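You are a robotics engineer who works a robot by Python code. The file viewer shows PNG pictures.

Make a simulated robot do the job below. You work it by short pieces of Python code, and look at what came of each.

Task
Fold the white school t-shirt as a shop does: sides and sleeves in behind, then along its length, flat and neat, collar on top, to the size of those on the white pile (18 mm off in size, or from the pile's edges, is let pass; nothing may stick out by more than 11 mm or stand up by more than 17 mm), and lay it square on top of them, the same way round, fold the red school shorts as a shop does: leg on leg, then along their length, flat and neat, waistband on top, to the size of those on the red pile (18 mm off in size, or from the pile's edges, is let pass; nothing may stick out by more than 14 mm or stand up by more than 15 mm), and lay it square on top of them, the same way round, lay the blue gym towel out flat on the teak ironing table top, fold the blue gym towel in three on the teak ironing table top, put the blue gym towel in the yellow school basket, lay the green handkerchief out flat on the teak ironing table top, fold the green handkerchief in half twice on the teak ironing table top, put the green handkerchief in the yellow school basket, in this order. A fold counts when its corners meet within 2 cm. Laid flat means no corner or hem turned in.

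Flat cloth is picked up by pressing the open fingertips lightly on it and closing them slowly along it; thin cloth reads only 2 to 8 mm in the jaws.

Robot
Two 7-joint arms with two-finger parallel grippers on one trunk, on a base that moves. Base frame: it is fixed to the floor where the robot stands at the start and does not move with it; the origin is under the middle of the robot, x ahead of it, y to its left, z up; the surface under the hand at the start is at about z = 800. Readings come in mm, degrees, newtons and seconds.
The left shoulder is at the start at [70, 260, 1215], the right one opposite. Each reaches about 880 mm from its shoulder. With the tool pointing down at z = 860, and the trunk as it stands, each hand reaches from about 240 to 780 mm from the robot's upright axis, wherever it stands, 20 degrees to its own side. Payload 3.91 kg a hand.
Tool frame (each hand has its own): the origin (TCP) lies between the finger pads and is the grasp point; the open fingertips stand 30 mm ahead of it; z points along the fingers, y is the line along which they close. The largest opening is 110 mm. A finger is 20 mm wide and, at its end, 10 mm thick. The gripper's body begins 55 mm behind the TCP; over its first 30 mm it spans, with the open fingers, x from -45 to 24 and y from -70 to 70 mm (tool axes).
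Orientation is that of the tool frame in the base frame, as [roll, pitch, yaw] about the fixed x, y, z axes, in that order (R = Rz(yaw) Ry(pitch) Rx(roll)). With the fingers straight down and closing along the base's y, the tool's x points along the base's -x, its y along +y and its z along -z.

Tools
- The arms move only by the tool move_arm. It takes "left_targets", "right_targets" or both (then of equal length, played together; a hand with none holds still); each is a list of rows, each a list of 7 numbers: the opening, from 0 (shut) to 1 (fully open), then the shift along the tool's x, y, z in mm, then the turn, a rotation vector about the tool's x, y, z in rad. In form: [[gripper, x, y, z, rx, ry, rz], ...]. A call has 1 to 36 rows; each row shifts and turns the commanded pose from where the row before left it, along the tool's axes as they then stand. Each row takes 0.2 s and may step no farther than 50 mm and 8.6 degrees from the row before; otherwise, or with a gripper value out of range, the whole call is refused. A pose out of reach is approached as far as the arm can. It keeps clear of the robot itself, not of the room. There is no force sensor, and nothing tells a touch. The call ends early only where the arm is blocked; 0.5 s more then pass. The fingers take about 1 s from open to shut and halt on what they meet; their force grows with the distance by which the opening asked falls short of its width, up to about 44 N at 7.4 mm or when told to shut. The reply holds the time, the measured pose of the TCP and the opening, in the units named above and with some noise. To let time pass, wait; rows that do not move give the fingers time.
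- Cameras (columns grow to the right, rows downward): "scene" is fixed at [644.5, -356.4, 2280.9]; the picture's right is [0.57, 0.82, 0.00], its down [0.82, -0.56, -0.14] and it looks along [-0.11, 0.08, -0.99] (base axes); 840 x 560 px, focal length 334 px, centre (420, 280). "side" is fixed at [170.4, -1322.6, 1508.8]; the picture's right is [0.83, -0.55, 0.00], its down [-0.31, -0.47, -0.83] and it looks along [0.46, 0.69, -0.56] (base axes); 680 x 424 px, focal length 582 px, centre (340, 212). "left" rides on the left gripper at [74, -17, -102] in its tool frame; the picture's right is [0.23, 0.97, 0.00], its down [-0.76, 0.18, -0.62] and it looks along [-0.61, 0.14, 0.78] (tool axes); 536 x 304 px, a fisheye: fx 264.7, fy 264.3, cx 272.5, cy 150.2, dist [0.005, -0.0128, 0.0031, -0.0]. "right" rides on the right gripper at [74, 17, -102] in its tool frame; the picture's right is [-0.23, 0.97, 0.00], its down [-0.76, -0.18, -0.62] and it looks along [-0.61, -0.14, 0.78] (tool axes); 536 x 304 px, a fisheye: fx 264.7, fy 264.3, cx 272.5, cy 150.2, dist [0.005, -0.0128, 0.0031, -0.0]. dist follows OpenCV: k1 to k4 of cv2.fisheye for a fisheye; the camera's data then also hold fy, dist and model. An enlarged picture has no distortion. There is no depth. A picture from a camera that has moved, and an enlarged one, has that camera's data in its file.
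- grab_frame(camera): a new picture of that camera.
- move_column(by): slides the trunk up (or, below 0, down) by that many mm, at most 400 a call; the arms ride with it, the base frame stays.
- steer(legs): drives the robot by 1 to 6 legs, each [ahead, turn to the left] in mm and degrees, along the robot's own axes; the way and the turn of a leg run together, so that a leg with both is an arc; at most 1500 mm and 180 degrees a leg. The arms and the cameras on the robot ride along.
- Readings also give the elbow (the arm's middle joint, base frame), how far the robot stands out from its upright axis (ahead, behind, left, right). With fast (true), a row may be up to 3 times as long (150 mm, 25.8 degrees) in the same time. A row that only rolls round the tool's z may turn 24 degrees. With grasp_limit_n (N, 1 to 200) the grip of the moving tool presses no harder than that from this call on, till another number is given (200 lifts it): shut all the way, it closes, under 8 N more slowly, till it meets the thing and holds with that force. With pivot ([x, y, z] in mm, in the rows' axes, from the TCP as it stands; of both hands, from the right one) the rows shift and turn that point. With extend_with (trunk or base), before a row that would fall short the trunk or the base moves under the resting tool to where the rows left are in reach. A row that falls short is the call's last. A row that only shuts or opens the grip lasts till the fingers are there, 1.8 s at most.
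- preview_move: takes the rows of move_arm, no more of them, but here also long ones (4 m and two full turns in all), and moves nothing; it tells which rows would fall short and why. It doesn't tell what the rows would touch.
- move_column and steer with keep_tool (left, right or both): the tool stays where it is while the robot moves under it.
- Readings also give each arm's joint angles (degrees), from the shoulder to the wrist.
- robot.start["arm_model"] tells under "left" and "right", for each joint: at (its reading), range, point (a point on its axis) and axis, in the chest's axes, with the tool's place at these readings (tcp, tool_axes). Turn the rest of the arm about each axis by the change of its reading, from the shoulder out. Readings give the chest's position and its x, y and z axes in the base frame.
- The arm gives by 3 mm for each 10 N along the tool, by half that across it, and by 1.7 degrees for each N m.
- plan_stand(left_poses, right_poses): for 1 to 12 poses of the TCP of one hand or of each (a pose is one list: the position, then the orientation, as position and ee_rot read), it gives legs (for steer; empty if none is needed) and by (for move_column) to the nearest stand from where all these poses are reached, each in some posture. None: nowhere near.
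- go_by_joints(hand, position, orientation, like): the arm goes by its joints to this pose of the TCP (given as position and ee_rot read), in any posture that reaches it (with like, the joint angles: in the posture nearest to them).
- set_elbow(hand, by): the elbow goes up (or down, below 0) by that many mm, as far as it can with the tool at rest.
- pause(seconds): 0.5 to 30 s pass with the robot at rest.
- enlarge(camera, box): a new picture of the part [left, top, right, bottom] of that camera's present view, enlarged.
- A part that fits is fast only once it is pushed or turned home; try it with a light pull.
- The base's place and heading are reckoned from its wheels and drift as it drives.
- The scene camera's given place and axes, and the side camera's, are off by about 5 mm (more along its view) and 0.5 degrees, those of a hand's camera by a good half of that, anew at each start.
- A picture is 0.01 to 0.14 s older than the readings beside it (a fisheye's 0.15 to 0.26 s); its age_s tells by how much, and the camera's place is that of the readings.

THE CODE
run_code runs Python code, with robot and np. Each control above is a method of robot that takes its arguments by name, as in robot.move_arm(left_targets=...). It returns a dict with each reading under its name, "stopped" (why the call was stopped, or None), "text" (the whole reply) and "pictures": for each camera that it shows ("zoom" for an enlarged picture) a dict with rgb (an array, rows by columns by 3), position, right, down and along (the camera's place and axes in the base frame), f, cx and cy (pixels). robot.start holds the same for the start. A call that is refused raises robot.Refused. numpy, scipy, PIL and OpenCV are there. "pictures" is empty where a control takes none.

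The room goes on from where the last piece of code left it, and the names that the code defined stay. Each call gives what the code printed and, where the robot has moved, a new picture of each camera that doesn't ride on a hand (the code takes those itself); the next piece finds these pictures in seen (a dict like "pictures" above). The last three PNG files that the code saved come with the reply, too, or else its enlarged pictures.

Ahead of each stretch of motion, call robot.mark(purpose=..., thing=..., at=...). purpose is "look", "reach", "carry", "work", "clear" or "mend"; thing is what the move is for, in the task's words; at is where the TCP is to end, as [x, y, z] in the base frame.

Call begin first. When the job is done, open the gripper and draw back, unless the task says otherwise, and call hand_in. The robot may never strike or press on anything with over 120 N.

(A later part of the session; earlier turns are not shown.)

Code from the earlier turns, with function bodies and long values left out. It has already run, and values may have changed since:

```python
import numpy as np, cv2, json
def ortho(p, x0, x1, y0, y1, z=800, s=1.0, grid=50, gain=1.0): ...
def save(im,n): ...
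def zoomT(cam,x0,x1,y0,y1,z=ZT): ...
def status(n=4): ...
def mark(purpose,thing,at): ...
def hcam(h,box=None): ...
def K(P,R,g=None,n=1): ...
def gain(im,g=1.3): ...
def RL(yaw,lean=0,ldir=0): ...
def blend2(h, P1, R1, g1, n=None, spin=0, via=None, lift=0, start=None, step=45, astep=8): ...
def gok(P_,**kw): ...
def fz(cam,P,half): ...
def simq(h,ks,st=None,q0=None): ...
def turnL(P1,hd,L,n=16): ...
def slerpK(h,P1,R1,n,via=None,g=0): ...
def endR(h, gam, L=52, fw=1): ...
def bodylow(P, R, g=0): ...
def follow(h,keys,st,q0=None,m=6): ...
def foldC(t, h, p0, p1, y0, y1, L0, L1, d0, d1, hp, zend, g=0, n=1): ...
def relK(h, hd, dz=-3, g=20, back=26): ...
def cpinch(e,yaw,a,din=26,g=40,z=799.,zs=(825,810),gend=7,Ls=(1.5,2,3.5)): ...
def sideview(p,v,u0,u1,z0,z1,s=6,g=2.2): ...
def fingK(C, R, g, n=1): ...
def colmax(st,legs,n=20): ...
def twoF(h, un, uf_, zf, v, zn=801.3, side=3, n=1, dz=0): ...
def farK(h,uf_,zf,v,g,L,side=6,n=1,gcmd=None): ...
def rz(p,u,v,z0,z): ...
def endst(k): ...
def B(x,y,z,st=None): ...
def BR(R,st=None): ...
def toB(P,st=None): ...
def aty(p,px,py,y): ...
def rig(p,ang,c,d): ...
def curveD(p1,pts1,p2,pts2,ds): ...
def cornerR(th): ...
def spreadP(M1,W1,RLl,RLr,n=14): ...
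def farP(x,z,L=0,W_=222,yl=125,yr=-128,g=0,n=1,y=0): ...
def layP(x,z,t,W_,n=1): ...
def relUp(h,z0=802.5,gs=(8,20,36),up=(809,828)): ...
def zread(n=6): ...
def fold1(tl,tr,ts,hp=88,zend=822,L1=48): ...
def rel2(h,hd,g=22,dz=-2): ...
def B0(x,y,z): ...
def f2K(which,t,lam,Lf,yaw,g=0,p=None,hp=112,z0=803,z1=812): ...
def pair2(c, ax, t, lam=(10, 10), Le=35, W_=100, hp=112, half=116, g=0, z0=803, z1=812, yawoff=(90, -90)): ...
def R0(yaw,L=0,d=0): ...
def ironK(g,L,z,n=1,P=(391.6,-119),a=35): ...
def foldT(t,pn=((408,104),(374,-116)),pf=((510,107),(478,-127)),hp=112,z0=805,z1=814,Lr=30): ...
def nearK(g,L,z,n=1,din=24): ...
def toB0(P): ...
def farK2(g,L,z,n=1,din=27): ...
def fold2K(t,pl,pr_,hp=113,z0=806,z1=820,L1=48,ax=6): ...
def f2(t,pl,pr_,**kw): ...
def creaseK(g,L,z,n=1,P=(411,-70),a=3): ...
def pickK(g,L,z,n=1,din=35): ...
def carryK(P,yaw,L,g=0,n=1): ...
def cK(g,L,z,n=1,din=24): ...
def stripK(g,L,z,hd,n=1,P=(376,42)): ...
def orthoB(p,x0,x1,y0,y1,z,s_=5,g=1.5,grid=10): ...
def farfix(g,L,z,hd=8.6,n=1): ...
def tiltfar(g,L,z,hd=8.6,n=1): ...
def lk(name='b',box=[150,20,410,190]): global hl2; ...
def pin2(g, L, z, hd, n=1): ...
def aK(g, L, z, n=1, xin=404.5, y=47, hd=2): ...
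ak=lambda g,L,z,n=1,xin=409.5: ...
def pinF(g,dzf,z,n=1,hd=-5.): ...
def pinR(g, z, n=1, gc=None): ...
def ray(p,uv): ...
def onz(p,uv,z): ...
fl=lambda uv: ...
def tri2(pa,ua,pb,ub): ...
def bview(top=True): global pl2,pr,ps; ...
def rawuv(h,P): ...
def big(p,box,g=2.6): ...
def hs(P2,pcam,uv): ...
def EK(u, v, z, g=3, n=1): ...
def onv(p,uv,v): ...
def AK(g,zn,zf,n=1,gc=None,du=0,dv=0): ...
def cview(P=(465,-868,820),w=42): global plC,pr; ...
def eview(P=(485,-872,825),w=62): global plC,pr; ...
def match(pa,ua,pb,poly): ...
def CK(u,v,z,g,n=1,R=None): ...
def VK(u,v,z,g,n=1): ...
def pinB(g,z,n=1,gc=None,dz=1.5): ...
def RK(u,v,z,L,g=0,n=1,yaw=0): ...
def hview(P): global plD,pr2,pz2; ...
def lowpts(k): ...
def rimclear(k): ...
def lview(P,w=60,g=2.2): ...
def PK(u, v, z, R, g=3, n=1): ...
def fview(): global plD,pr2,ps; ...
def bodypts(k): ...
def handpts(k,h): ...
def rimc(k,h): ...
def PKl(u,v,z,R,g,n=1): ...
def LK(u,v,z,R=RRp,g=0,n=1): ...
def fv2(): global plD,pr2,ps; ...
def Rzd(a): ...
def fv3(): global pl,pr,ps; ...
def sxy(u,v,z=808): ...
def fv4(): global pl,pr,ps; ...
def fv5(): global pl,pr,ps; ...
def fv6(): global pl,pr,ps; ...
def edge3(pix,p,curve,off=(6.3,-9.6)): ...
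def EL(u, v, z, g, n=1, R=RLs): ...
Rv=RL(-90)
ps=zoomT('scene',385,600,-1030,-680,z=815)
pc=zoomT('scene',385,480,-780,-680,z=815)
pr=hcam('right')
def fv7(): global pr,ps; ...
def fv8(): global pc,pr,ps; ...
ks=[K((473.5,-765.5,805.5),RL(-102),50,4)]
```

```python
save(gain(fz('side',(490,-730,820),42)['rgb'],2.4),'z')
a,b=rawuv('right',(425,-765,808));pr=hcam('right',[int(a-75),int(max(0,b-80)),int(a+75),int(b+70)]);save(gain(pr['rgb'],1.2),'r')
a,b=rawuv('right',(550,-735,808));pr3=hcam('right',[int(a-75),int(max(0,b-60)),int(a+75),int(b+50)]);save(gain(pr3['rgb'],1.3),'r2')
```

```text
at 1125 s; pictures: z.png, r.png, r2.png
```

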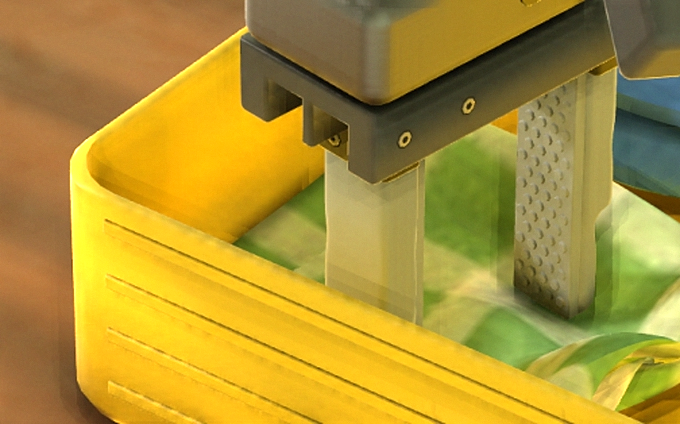

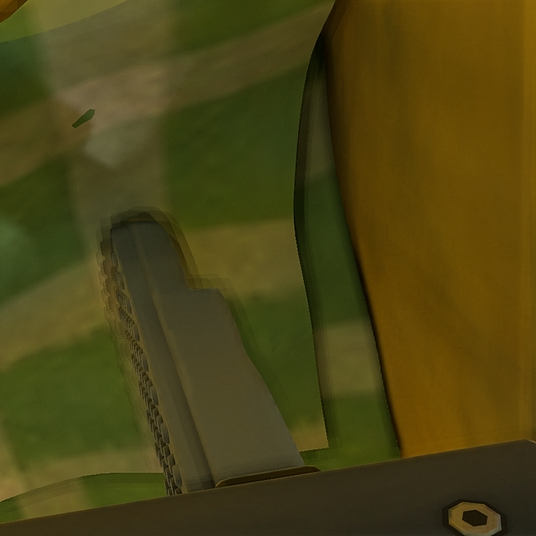

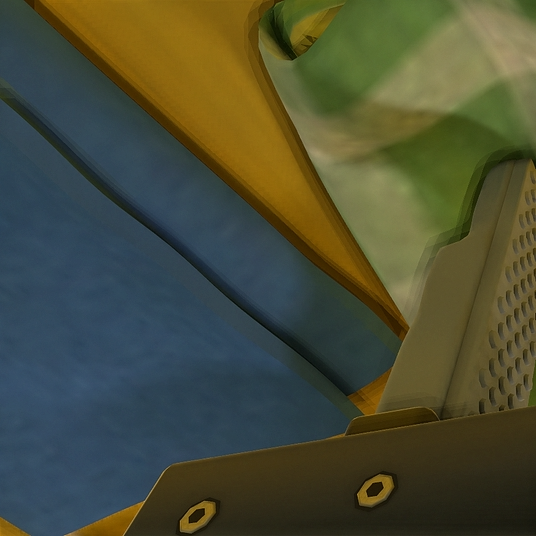

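```python
ks=[K((473.5,-765.5,816),RL(-102),50,3),K((474,-768,845),RL(-102),50,2),K((478,-790,885),RL(-102,8,78),56,2)]
mark('clear','green handkerchief',(478,-794,915))
r=gok({'right':ks});status()
ps=zoomT('scene',385,600,-880,-680,z=815);save(ortho(ps,385,600,-880,-680,z=808,s=3.6,grid=10,gain=1.7),'s')
a,b=rawuv('right',(420,-708,808));print(a,b);pr=hcam('right',[int(a-30),int(max(0,b-26)),int(a+30),int(b+24)]);save(gain(pr['rgb'],2.0),'r')
prw=hcam('right',[150,40,400,220]);save(gain(prw['rgb'],1.8),'w')
```

```text
left tcp [ 558.  -492.5  985. ] err [-0.6 -0.1 -4. ] rerr 0.2 gap 70.1 q [ 100   28 -107  132  -62   -9   16] elb [ 613. -208. 1306.]
right tcp [ 477.1 -793.3  913.9] err [-0.   0.8 -0.8] rerr 0.3 gap 56.0 q [  92   33 -113  132  -64  -14   96] elb [  458. -1053.  1254.]
t 1127.7 stand [ 137.6 -545.2   -9.7 1253. ]
329.9836681905904 131.123890014788
at 1128 s; pictures: scene, side, s.png, r.png, w.png
```

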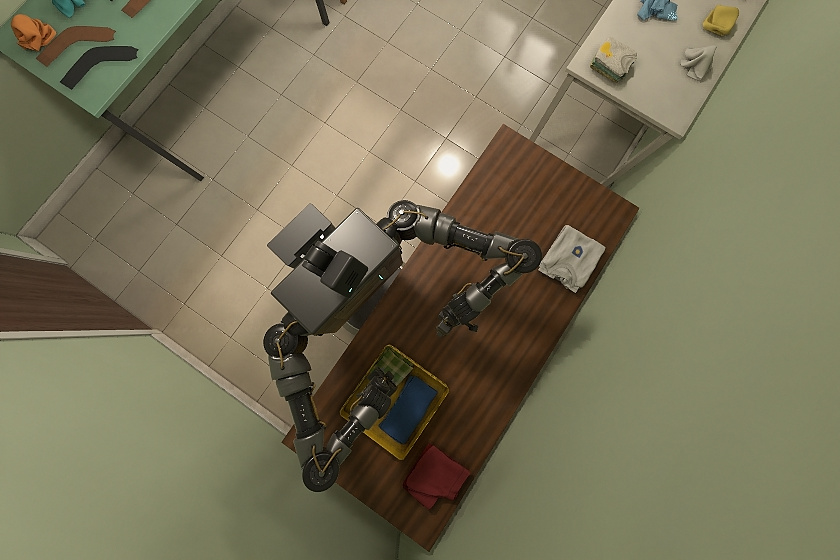

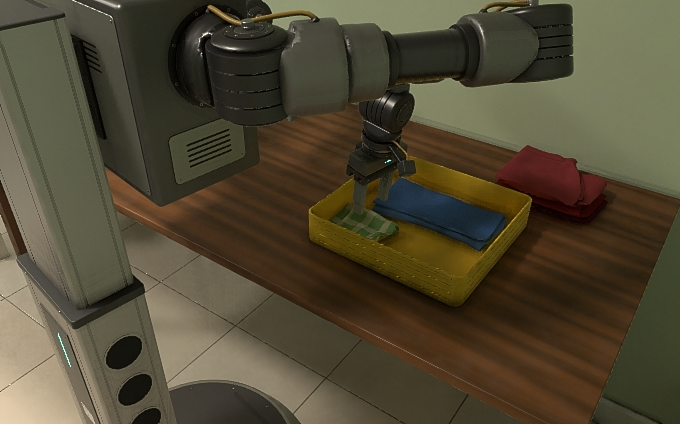

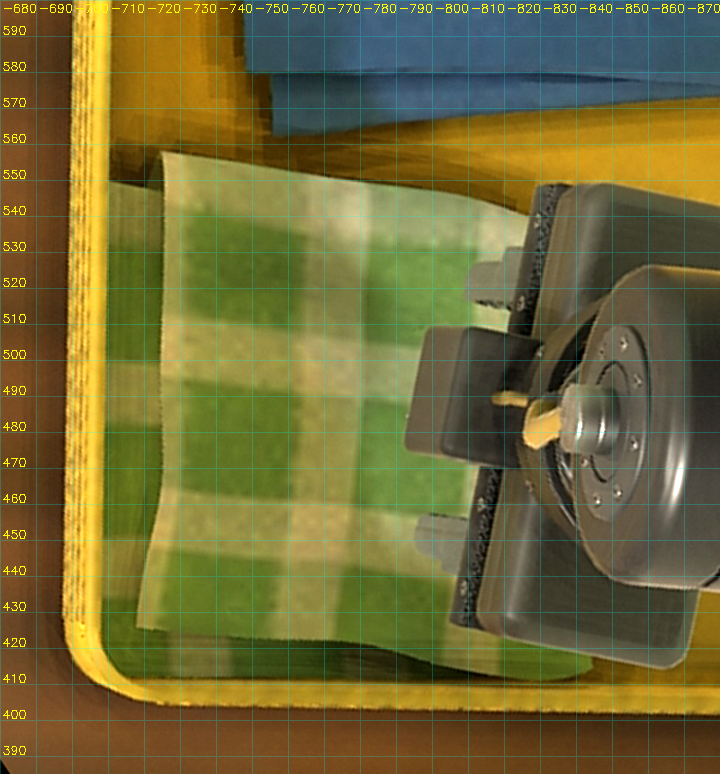

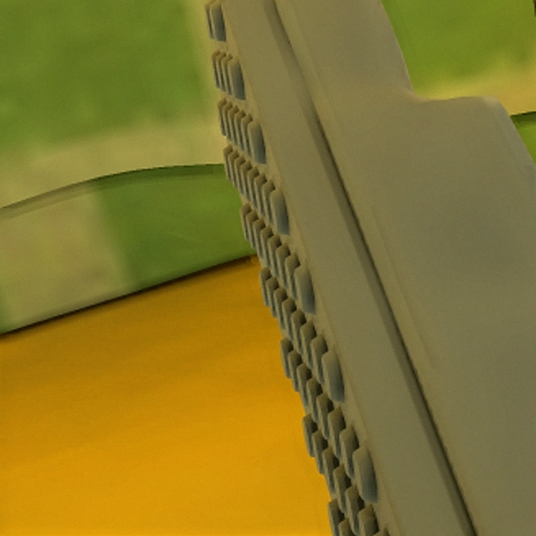

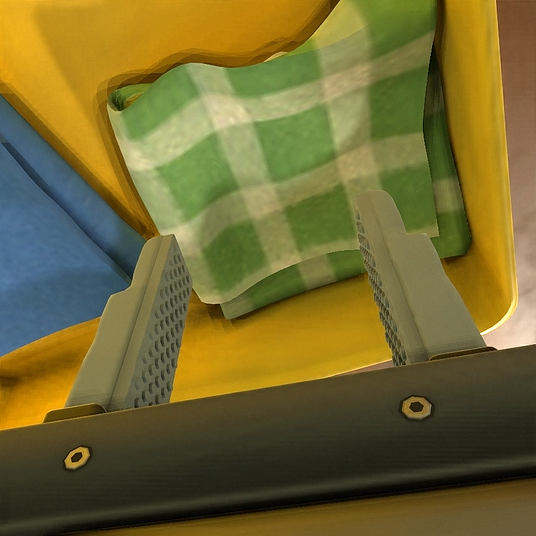

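```python
ks=[K((510,-815,905),RL(-102,10,78),60,3)]
mark('clear','green handkerchief',(510,-820,935))
r=gok({'right':ks});status()
a,b=rawuv('right',(415,-703,808));print(a,b);pr=hcam('right',[int(a-24),int(max(0,b-20)),int(a+24),int(b+20)]);save(gain(pr['rgb'],2.3),'r')
prw=hcam('right',[int(a-110),int(max(0,b-100)),int(a+50),int(b+40)]);save(gain(prw['rgb'],1.9),'w')
ps=zoomT('scene',385,600,-880,-680,z=815);save(ortho(ps,385,600,-880,-680,z=808,s=3.6,grid=10,gain=1.7),'s')
```

```text
left tcp [ 557.8 -493.   985.2] err [-0.8 -0.6 -3.8] rerr 0.2 gap 70.1 q [ 100   28 -107  132  -62   -9   16] elb [ 613. -208. 1306.]
right tcp [ 508.9 -820.5  934. ] err [-0.  -0.4 -0.5] rerr 0.3 gap 60.2 q [  95   39 -111  126  -63   -7   87] elb [  434. -1077.  1270.]
t 1129.4 stand [ 136.8 -547.3   -9.7 1252.8]
354.9350963501129 136.3512589374083
at 1129 s; pictures: scene, side, r.png, w.png, s.png
```

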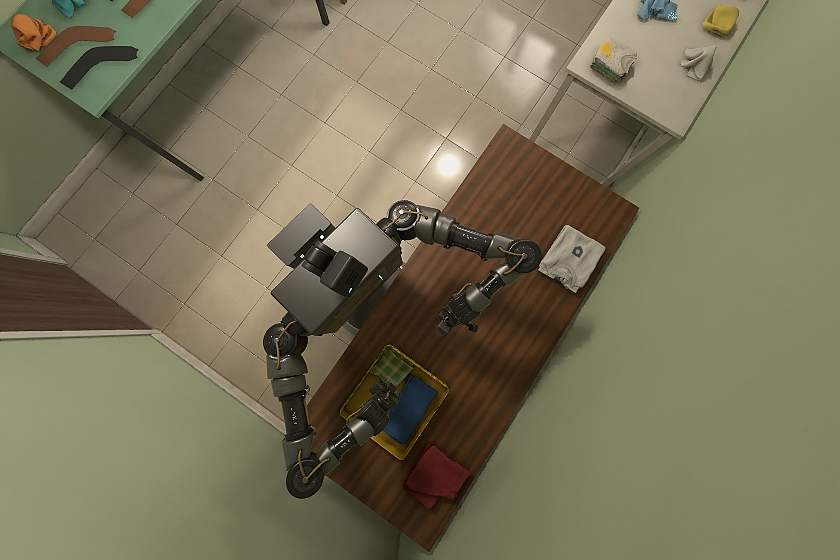

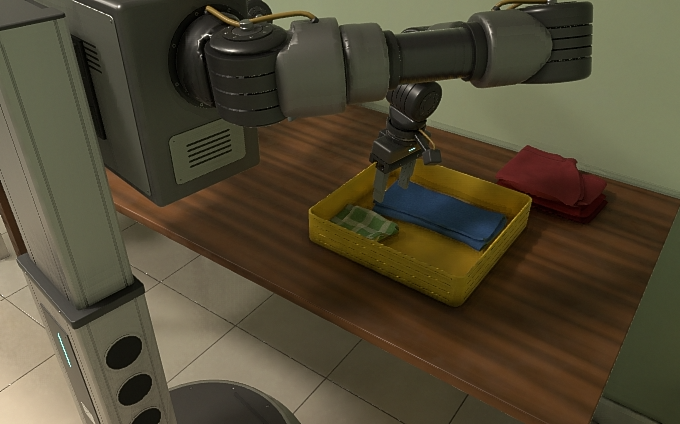

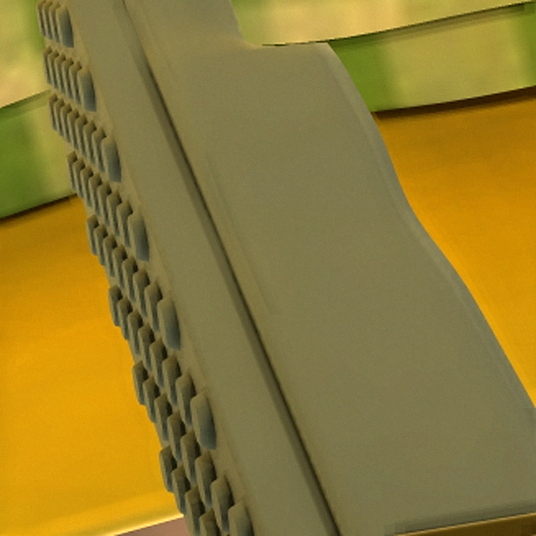

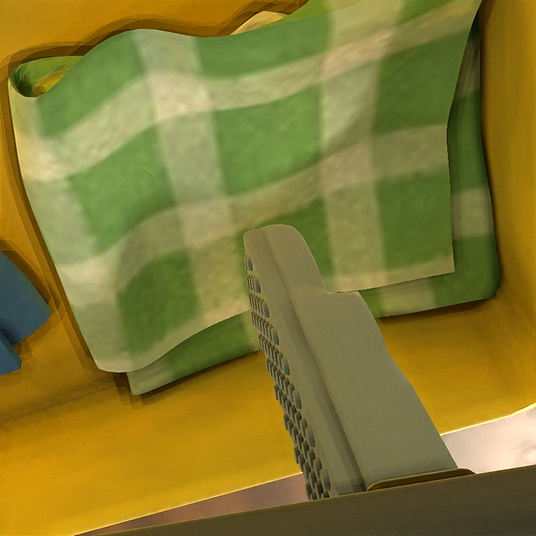

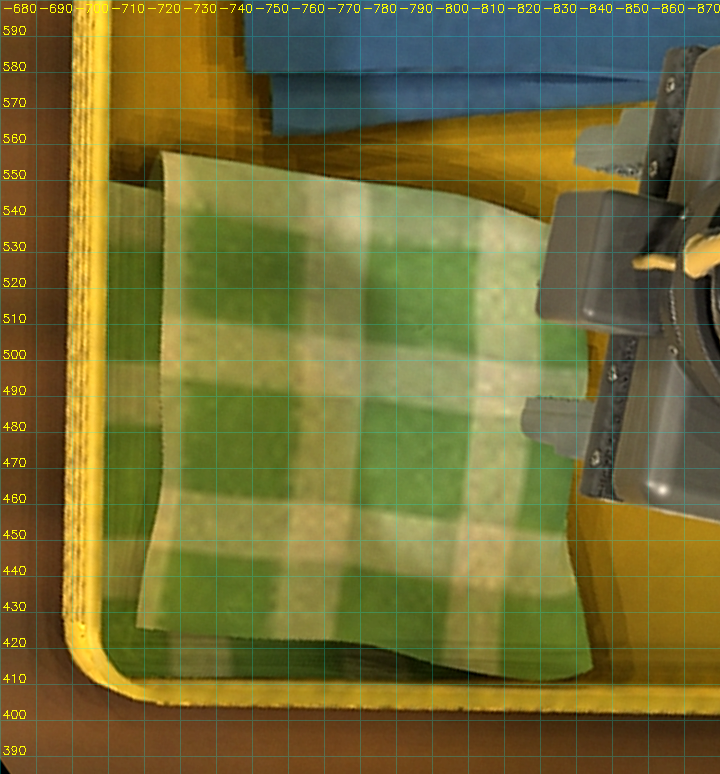

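```python
pr=hcam('right',[int(a+8),int(b-42),int(a+58),int(b+2)]);save(gain(pr['rgb'],2.4),'r')
print(onz(prw,(453,271),812),onz(prw,(497,296),807),onz(prw,(131,394),807),onz(prw,(380,318),807),onz(prw,(500,270),807),onz(prw,(488,180),807))
save(ortho(prw,390,570,-800,-670,z=807,s=4.2,grid=10,gain=1.9),'o')
save(gain(fz('side',(480,-720,820),30)['rgb'],2.4),'z')
```

```text
[ 420. -703.  812.] [ 405. -678.  807.] [ 546. -691.  807.] [ 446. -687.  807.] [ 403. -691.  807.] [ 405. -731.  807.]
at 1129 s; pictures: r.png, o.png, z.png
```

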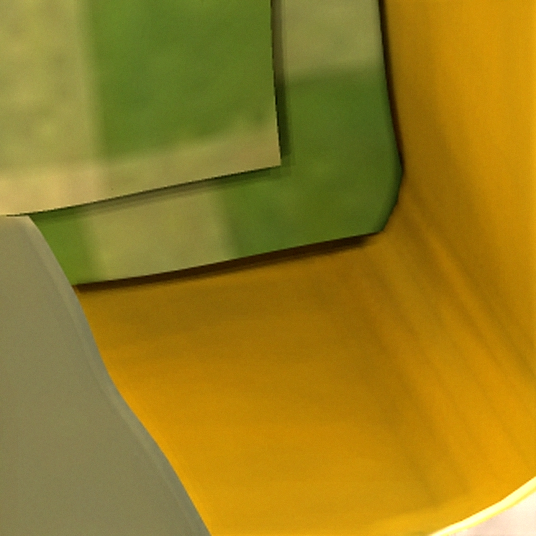

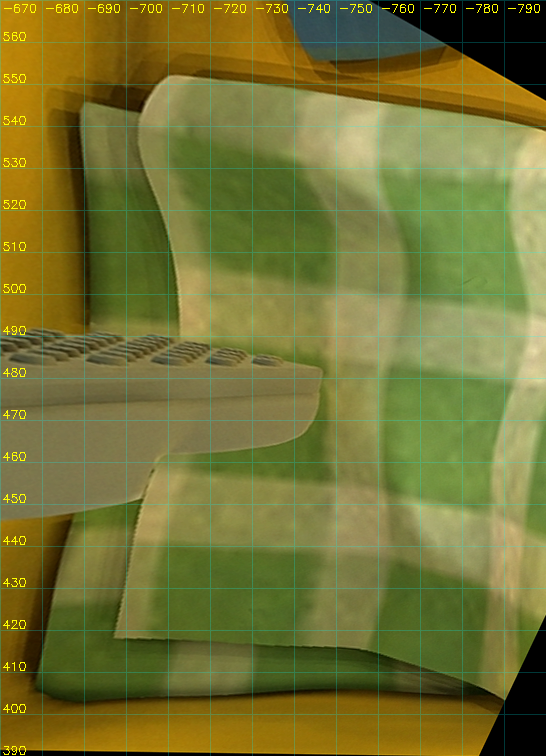

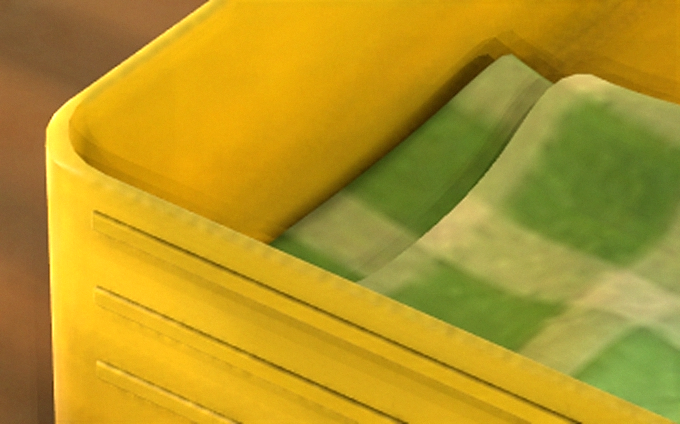

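```python
pc=zoomT('scene',390,470,-760,-680,z=815);save(ortho(pc,390,470,-770,-685,z=808,s=7,grid=10,gain=2.0),'c')
def tri_s(p,uv,S,off=(6.4,-9.6)):
    cam=ps['position'];o_,r_=ray(p,uv);best=None
    for z in np.arange(800,840,.25):
        P=o_+r_*(z-o_[2])/r_[2];Q=P+[off[0],off[1],0];X=cam+(Q-cam)*(808-cam[2])/(z-cam[2]);e=np.hypot(X[0]-S[0],X[1]-S[1])
        if best is None or e<best[0]: best=(round(e,1),P.round(1))
    return best
print('C',tri_s(pr,(280,165),(425.5,-718)))
print('towel corner',tri_s(prw,(52,313),(562.5,-755.5)))
print('strip',[onz(prw,(131,394),z) for z in(807,812,817)])
for uv in[(381,231),(403,172),(240,258),(90,284)]: print(uv,[onz(pr,uv,z).tolist() for z in(806,812,818,824)])
print(pr['position'])
```

```text
C (np.float64(1.4), array([ 420.8, -707.1,  817.2]))
towel corner (np.float64(1.0), array([ 555.1, -745.7,  809. ]))
strip [array([ 546., -691.,  807.]), array([ 544., -696.,  812.]), array([ 543., -701.,  817.])]
(381, 231) [[406.0, -677.0, 806.0], [408.0, -683.0, 812.0], [409.0, -690.0, 818.0], [411.0, -696.0, 824.0]]
(403, 172) [[402.0, -687.0, 806.0], [404.0, -693.0, 812.0], [406.0, -699.0, 818.0], [408.0, -705.0, 824.0]]
(240, 258) [[425.0, -681.0, 806.0], [426.0, -687.0, 812.0], [427.0, -694.0, 818.0], [429.0, -700.0, 824.0]]
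(90, 284) [[445.0, -686.0, 806.0], [446.0, -692.0, 812.0], [447.0, -698.0, 818.0], [448.0, -704.0, 824.0]]
[ 474.03 -909.32 1025.01]
at 1129 s; pictures: c.png
```

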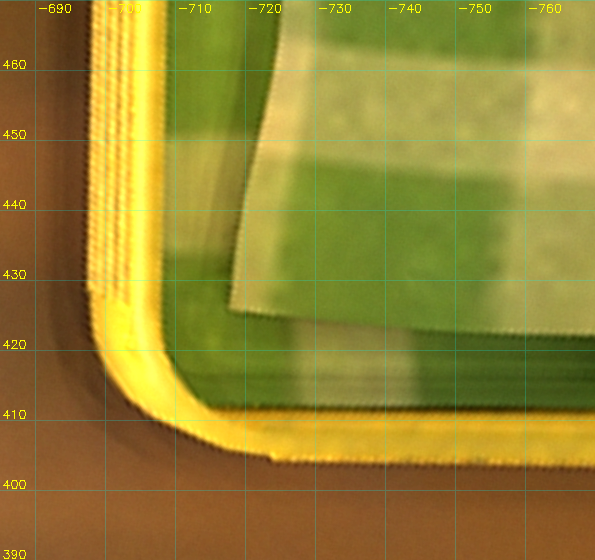

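```python
Rs=RL(-110)
k1=blend2('right',(524,-778,836),Rs,0,n=6)
k2=[K((517,-773,812),Rs,0,3),K((485,-754,812),Rs,0,4),K((454,-735,812),Rs,0,4),K((451,-733,826),Rs,0,2),K((462,-750,862),Rs,0,2)]
k3=blend2('right',(510,-815,905),RL(-102,10,78),60,n=5,start=((462,-750,862),Rs,0))
print([rimc(k,'right') for k in k2],simq('right',k2)[2])
mark('work','green handkerchief',(454,-735,842))
r=gok({'right':k1+k2[:3]});status()
mark('clear','green handkerchief',(510,-820,935))
r=gok({'right':k2[3:]+k3});status()
pr=hcam('right',[int(a+8),int(b-42),int(a+58),int(b+2)]);save(gain(pr['rgb'],2.4),'r')
prw=hcam('right',[int(a-110),int(max(0,b-100)),int(a+50),int(b+40)]);save(gain(prw['rgb'],1.9),'w')
ps=zoomT('scene',385,600,-880,-680,z=815);save(ortho(ps,385,600,-880,-680,z=808,s=3.6,grid=10,gain=1.7),'s')
```

```text
[41.9, 32.0, 25.4, 24.2, 42.2] (True, [83, 15, -117, 124, -69, -22, 117])
left tcp [ 557.8 -492.7  985. ] err [-0.8 -0.4 -4. ] rerr 0.2 gap 70.1 q [ 100   28 -107  132  -62   -9   16] elb [ 615. -212. 1304.]
right tcp [ 453.8 -736.   843.4] err [-0.2 -1.   1.4] rerr 0.1 gap 0.0 q [  83   15 -118  125  -69  -22  118] elb [ 514. -946. 1195.]
t 1133.2 stand [ 137.4 -546.3   -9.7 1250.9]
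left tcp [ 557.8 -492.7  985.2] err [-0.8 -0.4 -3.8] rerr 0.2 gap 70.1 q [ 100   28 -107  132  -62   -9   16] elb [ 615. -212. 1304.]
right tcp [ 508.9 -819.9  934.3] err [ 0.   0.2 -0.2] rerr 0.4 gap 60.1 q [  95   39 -111  127  -63   -7   87] elb [  434. -1078.  1269.]
t 1135.5 stand [ 136.6 -546.2   -9.7 1251.7]
at 1136 s; pictures: scene, side, r.png, w.png, s.png
```

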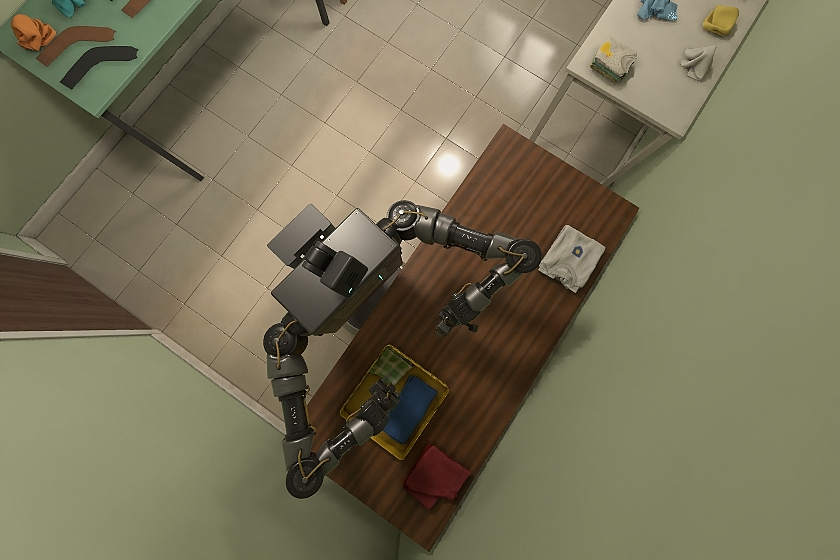

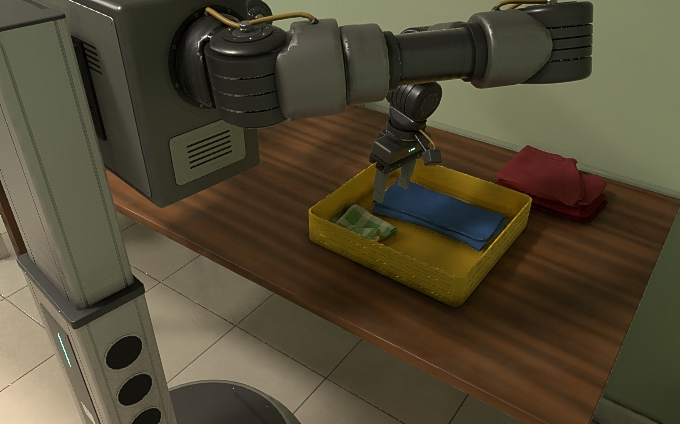

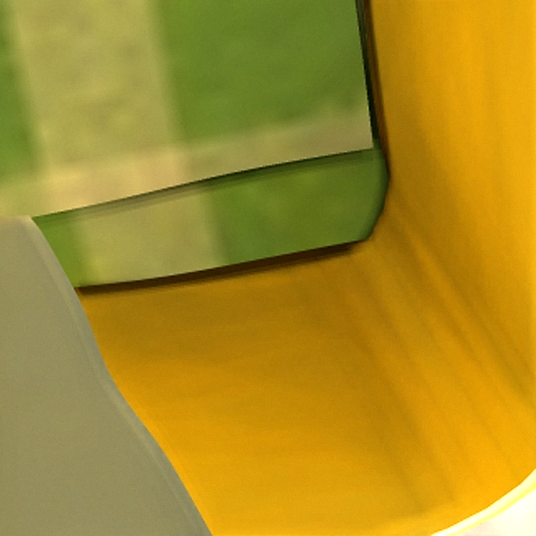

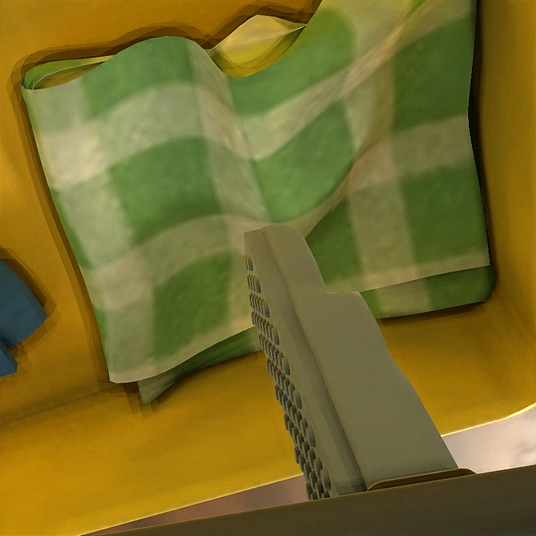

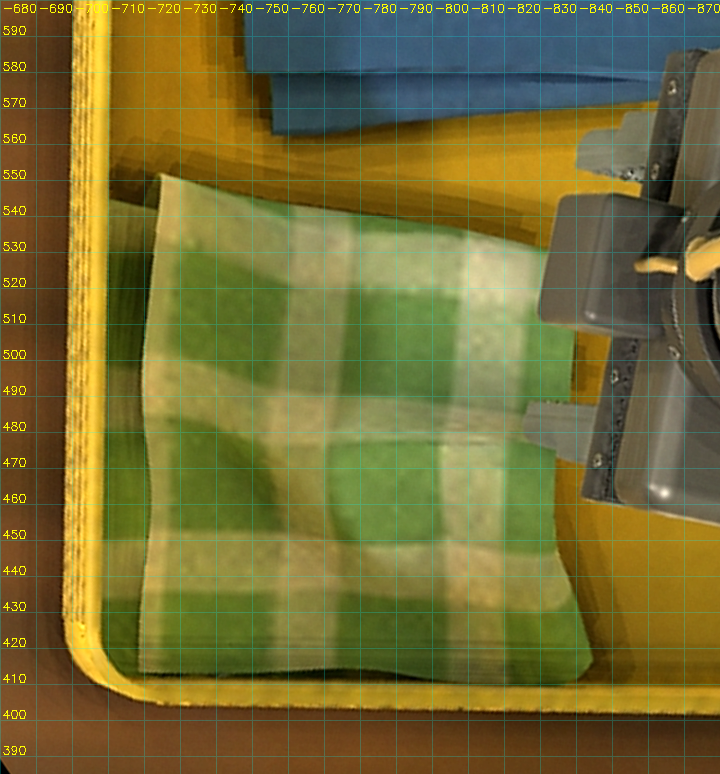

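```python
print('C',tri_s(pr,(373,148),(413.5,-718.5)))
pz=fz('side',(480,-770,820),40);save(gain(pz['rgb'],2.3),'z')
pc=zoomT('scene',390,470,-760,-680,z=815);save(ortho(pc,390,470,-770,-685,z=808,s=7,grid=10,gain=2.0),'c')
pt=hcam('right',[int(a-130),int(max(0,b-135)),int(a+70),int(b+15)]);save(gain(pt['rgb'],1.9),'w')
```

```text
C (np.float64(1.5), array([ 409. , -707.5,  820. ]))
at 1136 s; pictures: z.png, c.png, w.png
```

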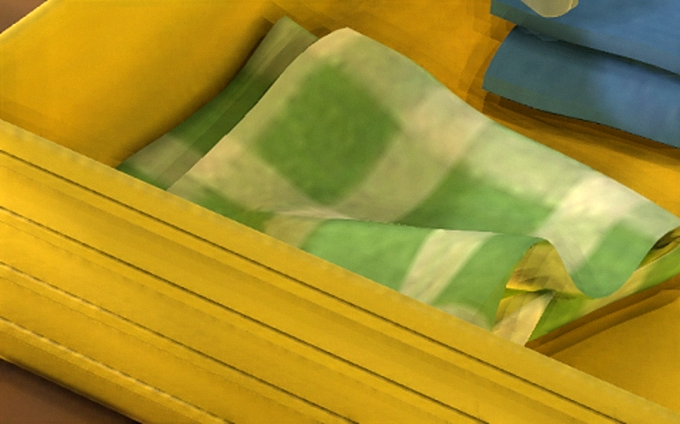

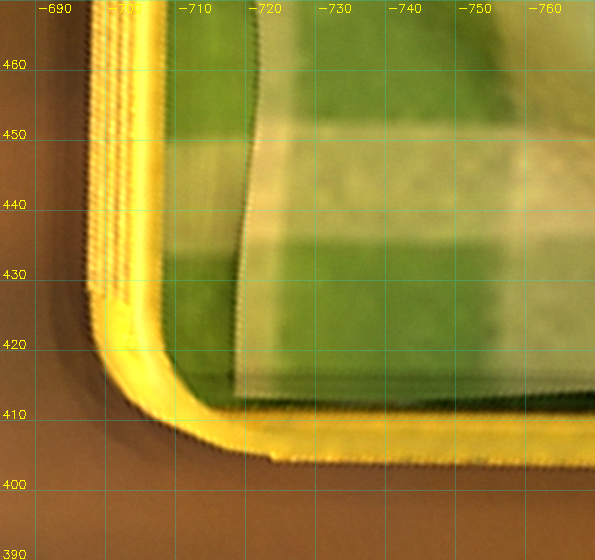

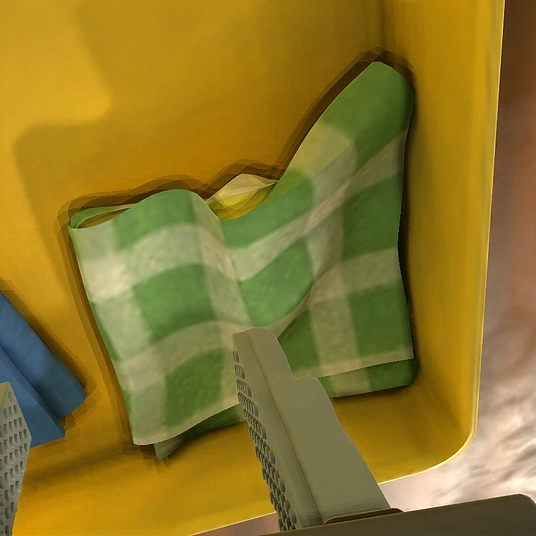

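```python
ks=blend2('right',(470,-1110,985),RL(-70,12,80),90,via=(500,-900,985))
print(simq('right',ks)[-1],min(rimc(k,'right') for k in ks))
mark('clear','green handkerchief',(470,-1116,1015))
r=gok({'right':ks});status()
pb=zoomT('scene',385,745,-1050,-680,z=815);save(ortho(pb,385,745,-1050,-680,z=815,s=2.3,grid=20,gain=1.6),'b')
pw=zoomT('scene',720,1010,-110,220,z=860);save(ortho(pw,720,1010,-110,220,z=865,s=2.4,grid=20,gain=1.2),'w')
prd=zoomT('scene',740,1020,-1190,-890,z=845);save(ortho(prd,740,1020,-1190,-890,z=848,s=2.5,grid=20,gain=1.7),'r')
```

```text
(True, [114, 74, -116, 103, -80, 16, -2]) 79.0
left tcp [ 557.9 -493.3  985. ] err [-0.7 -1.  -4. ] rerr 0.2 gap 70.1 q [ 100   28 -107  132  -62   -9   16] elb [ 615. -212. 1304.]
right tcp [  468.8 -1117.4  1013.4] err [-0.1 -1.3 -0.9] rerr 0.4 gap 89.9 q [ 116   74 -119  102  -79   17   -2] elb [  221. -1186.  1295.]
t 1138.7 stand [ 136.7 -546.8   -9.7 1251.6]
at 1139 s; pictures: scene, side, b.png, w.png, r.png
```

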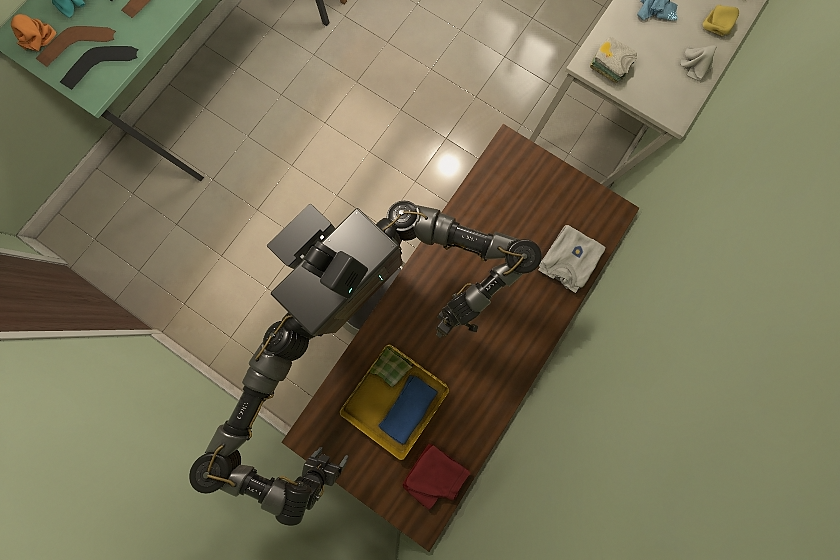

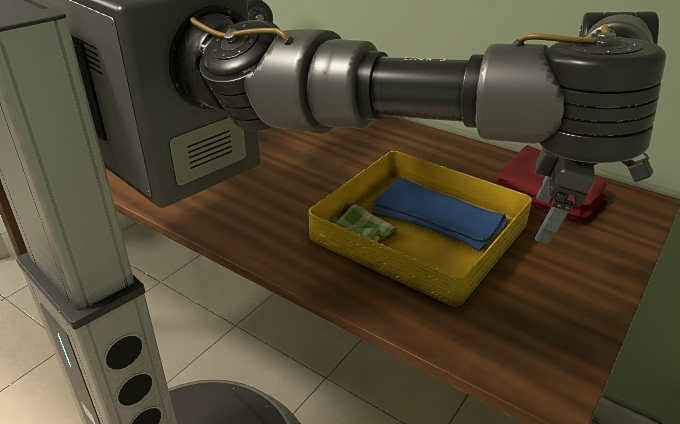

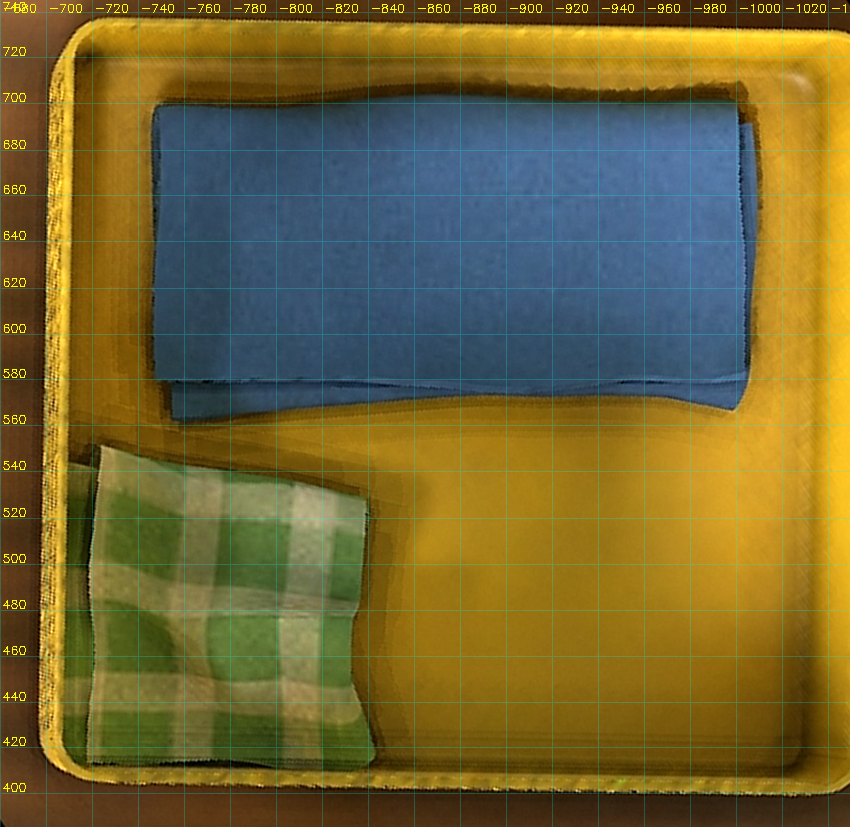

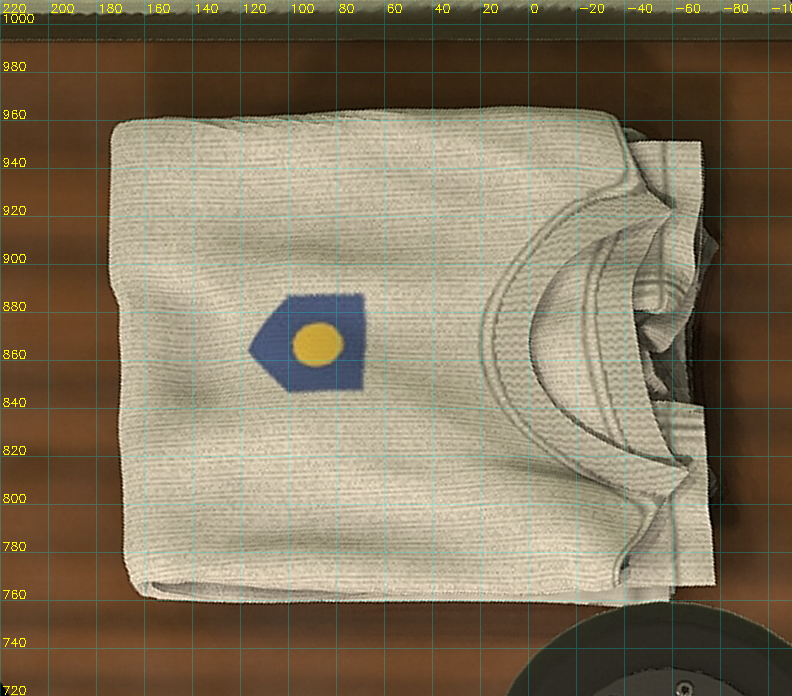

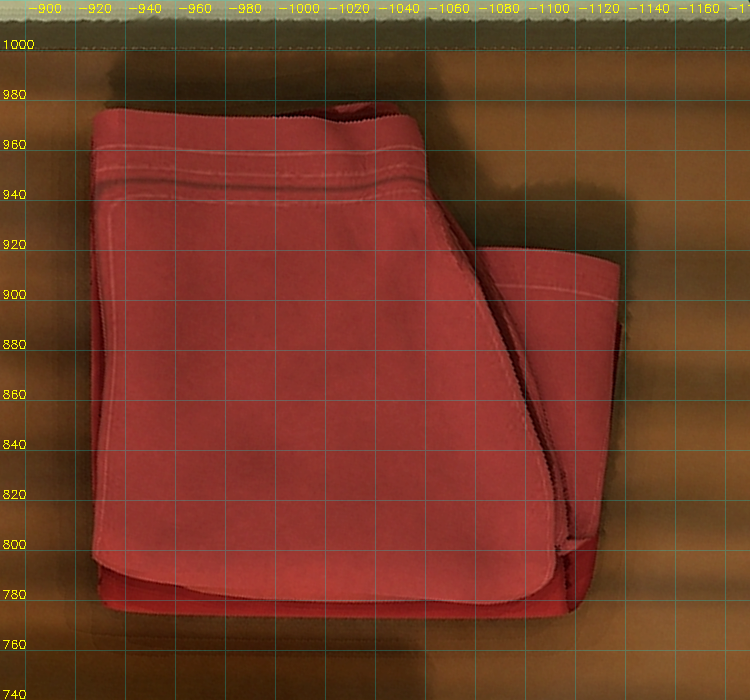

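Request:
hand_in()

```text
Handed in.
```

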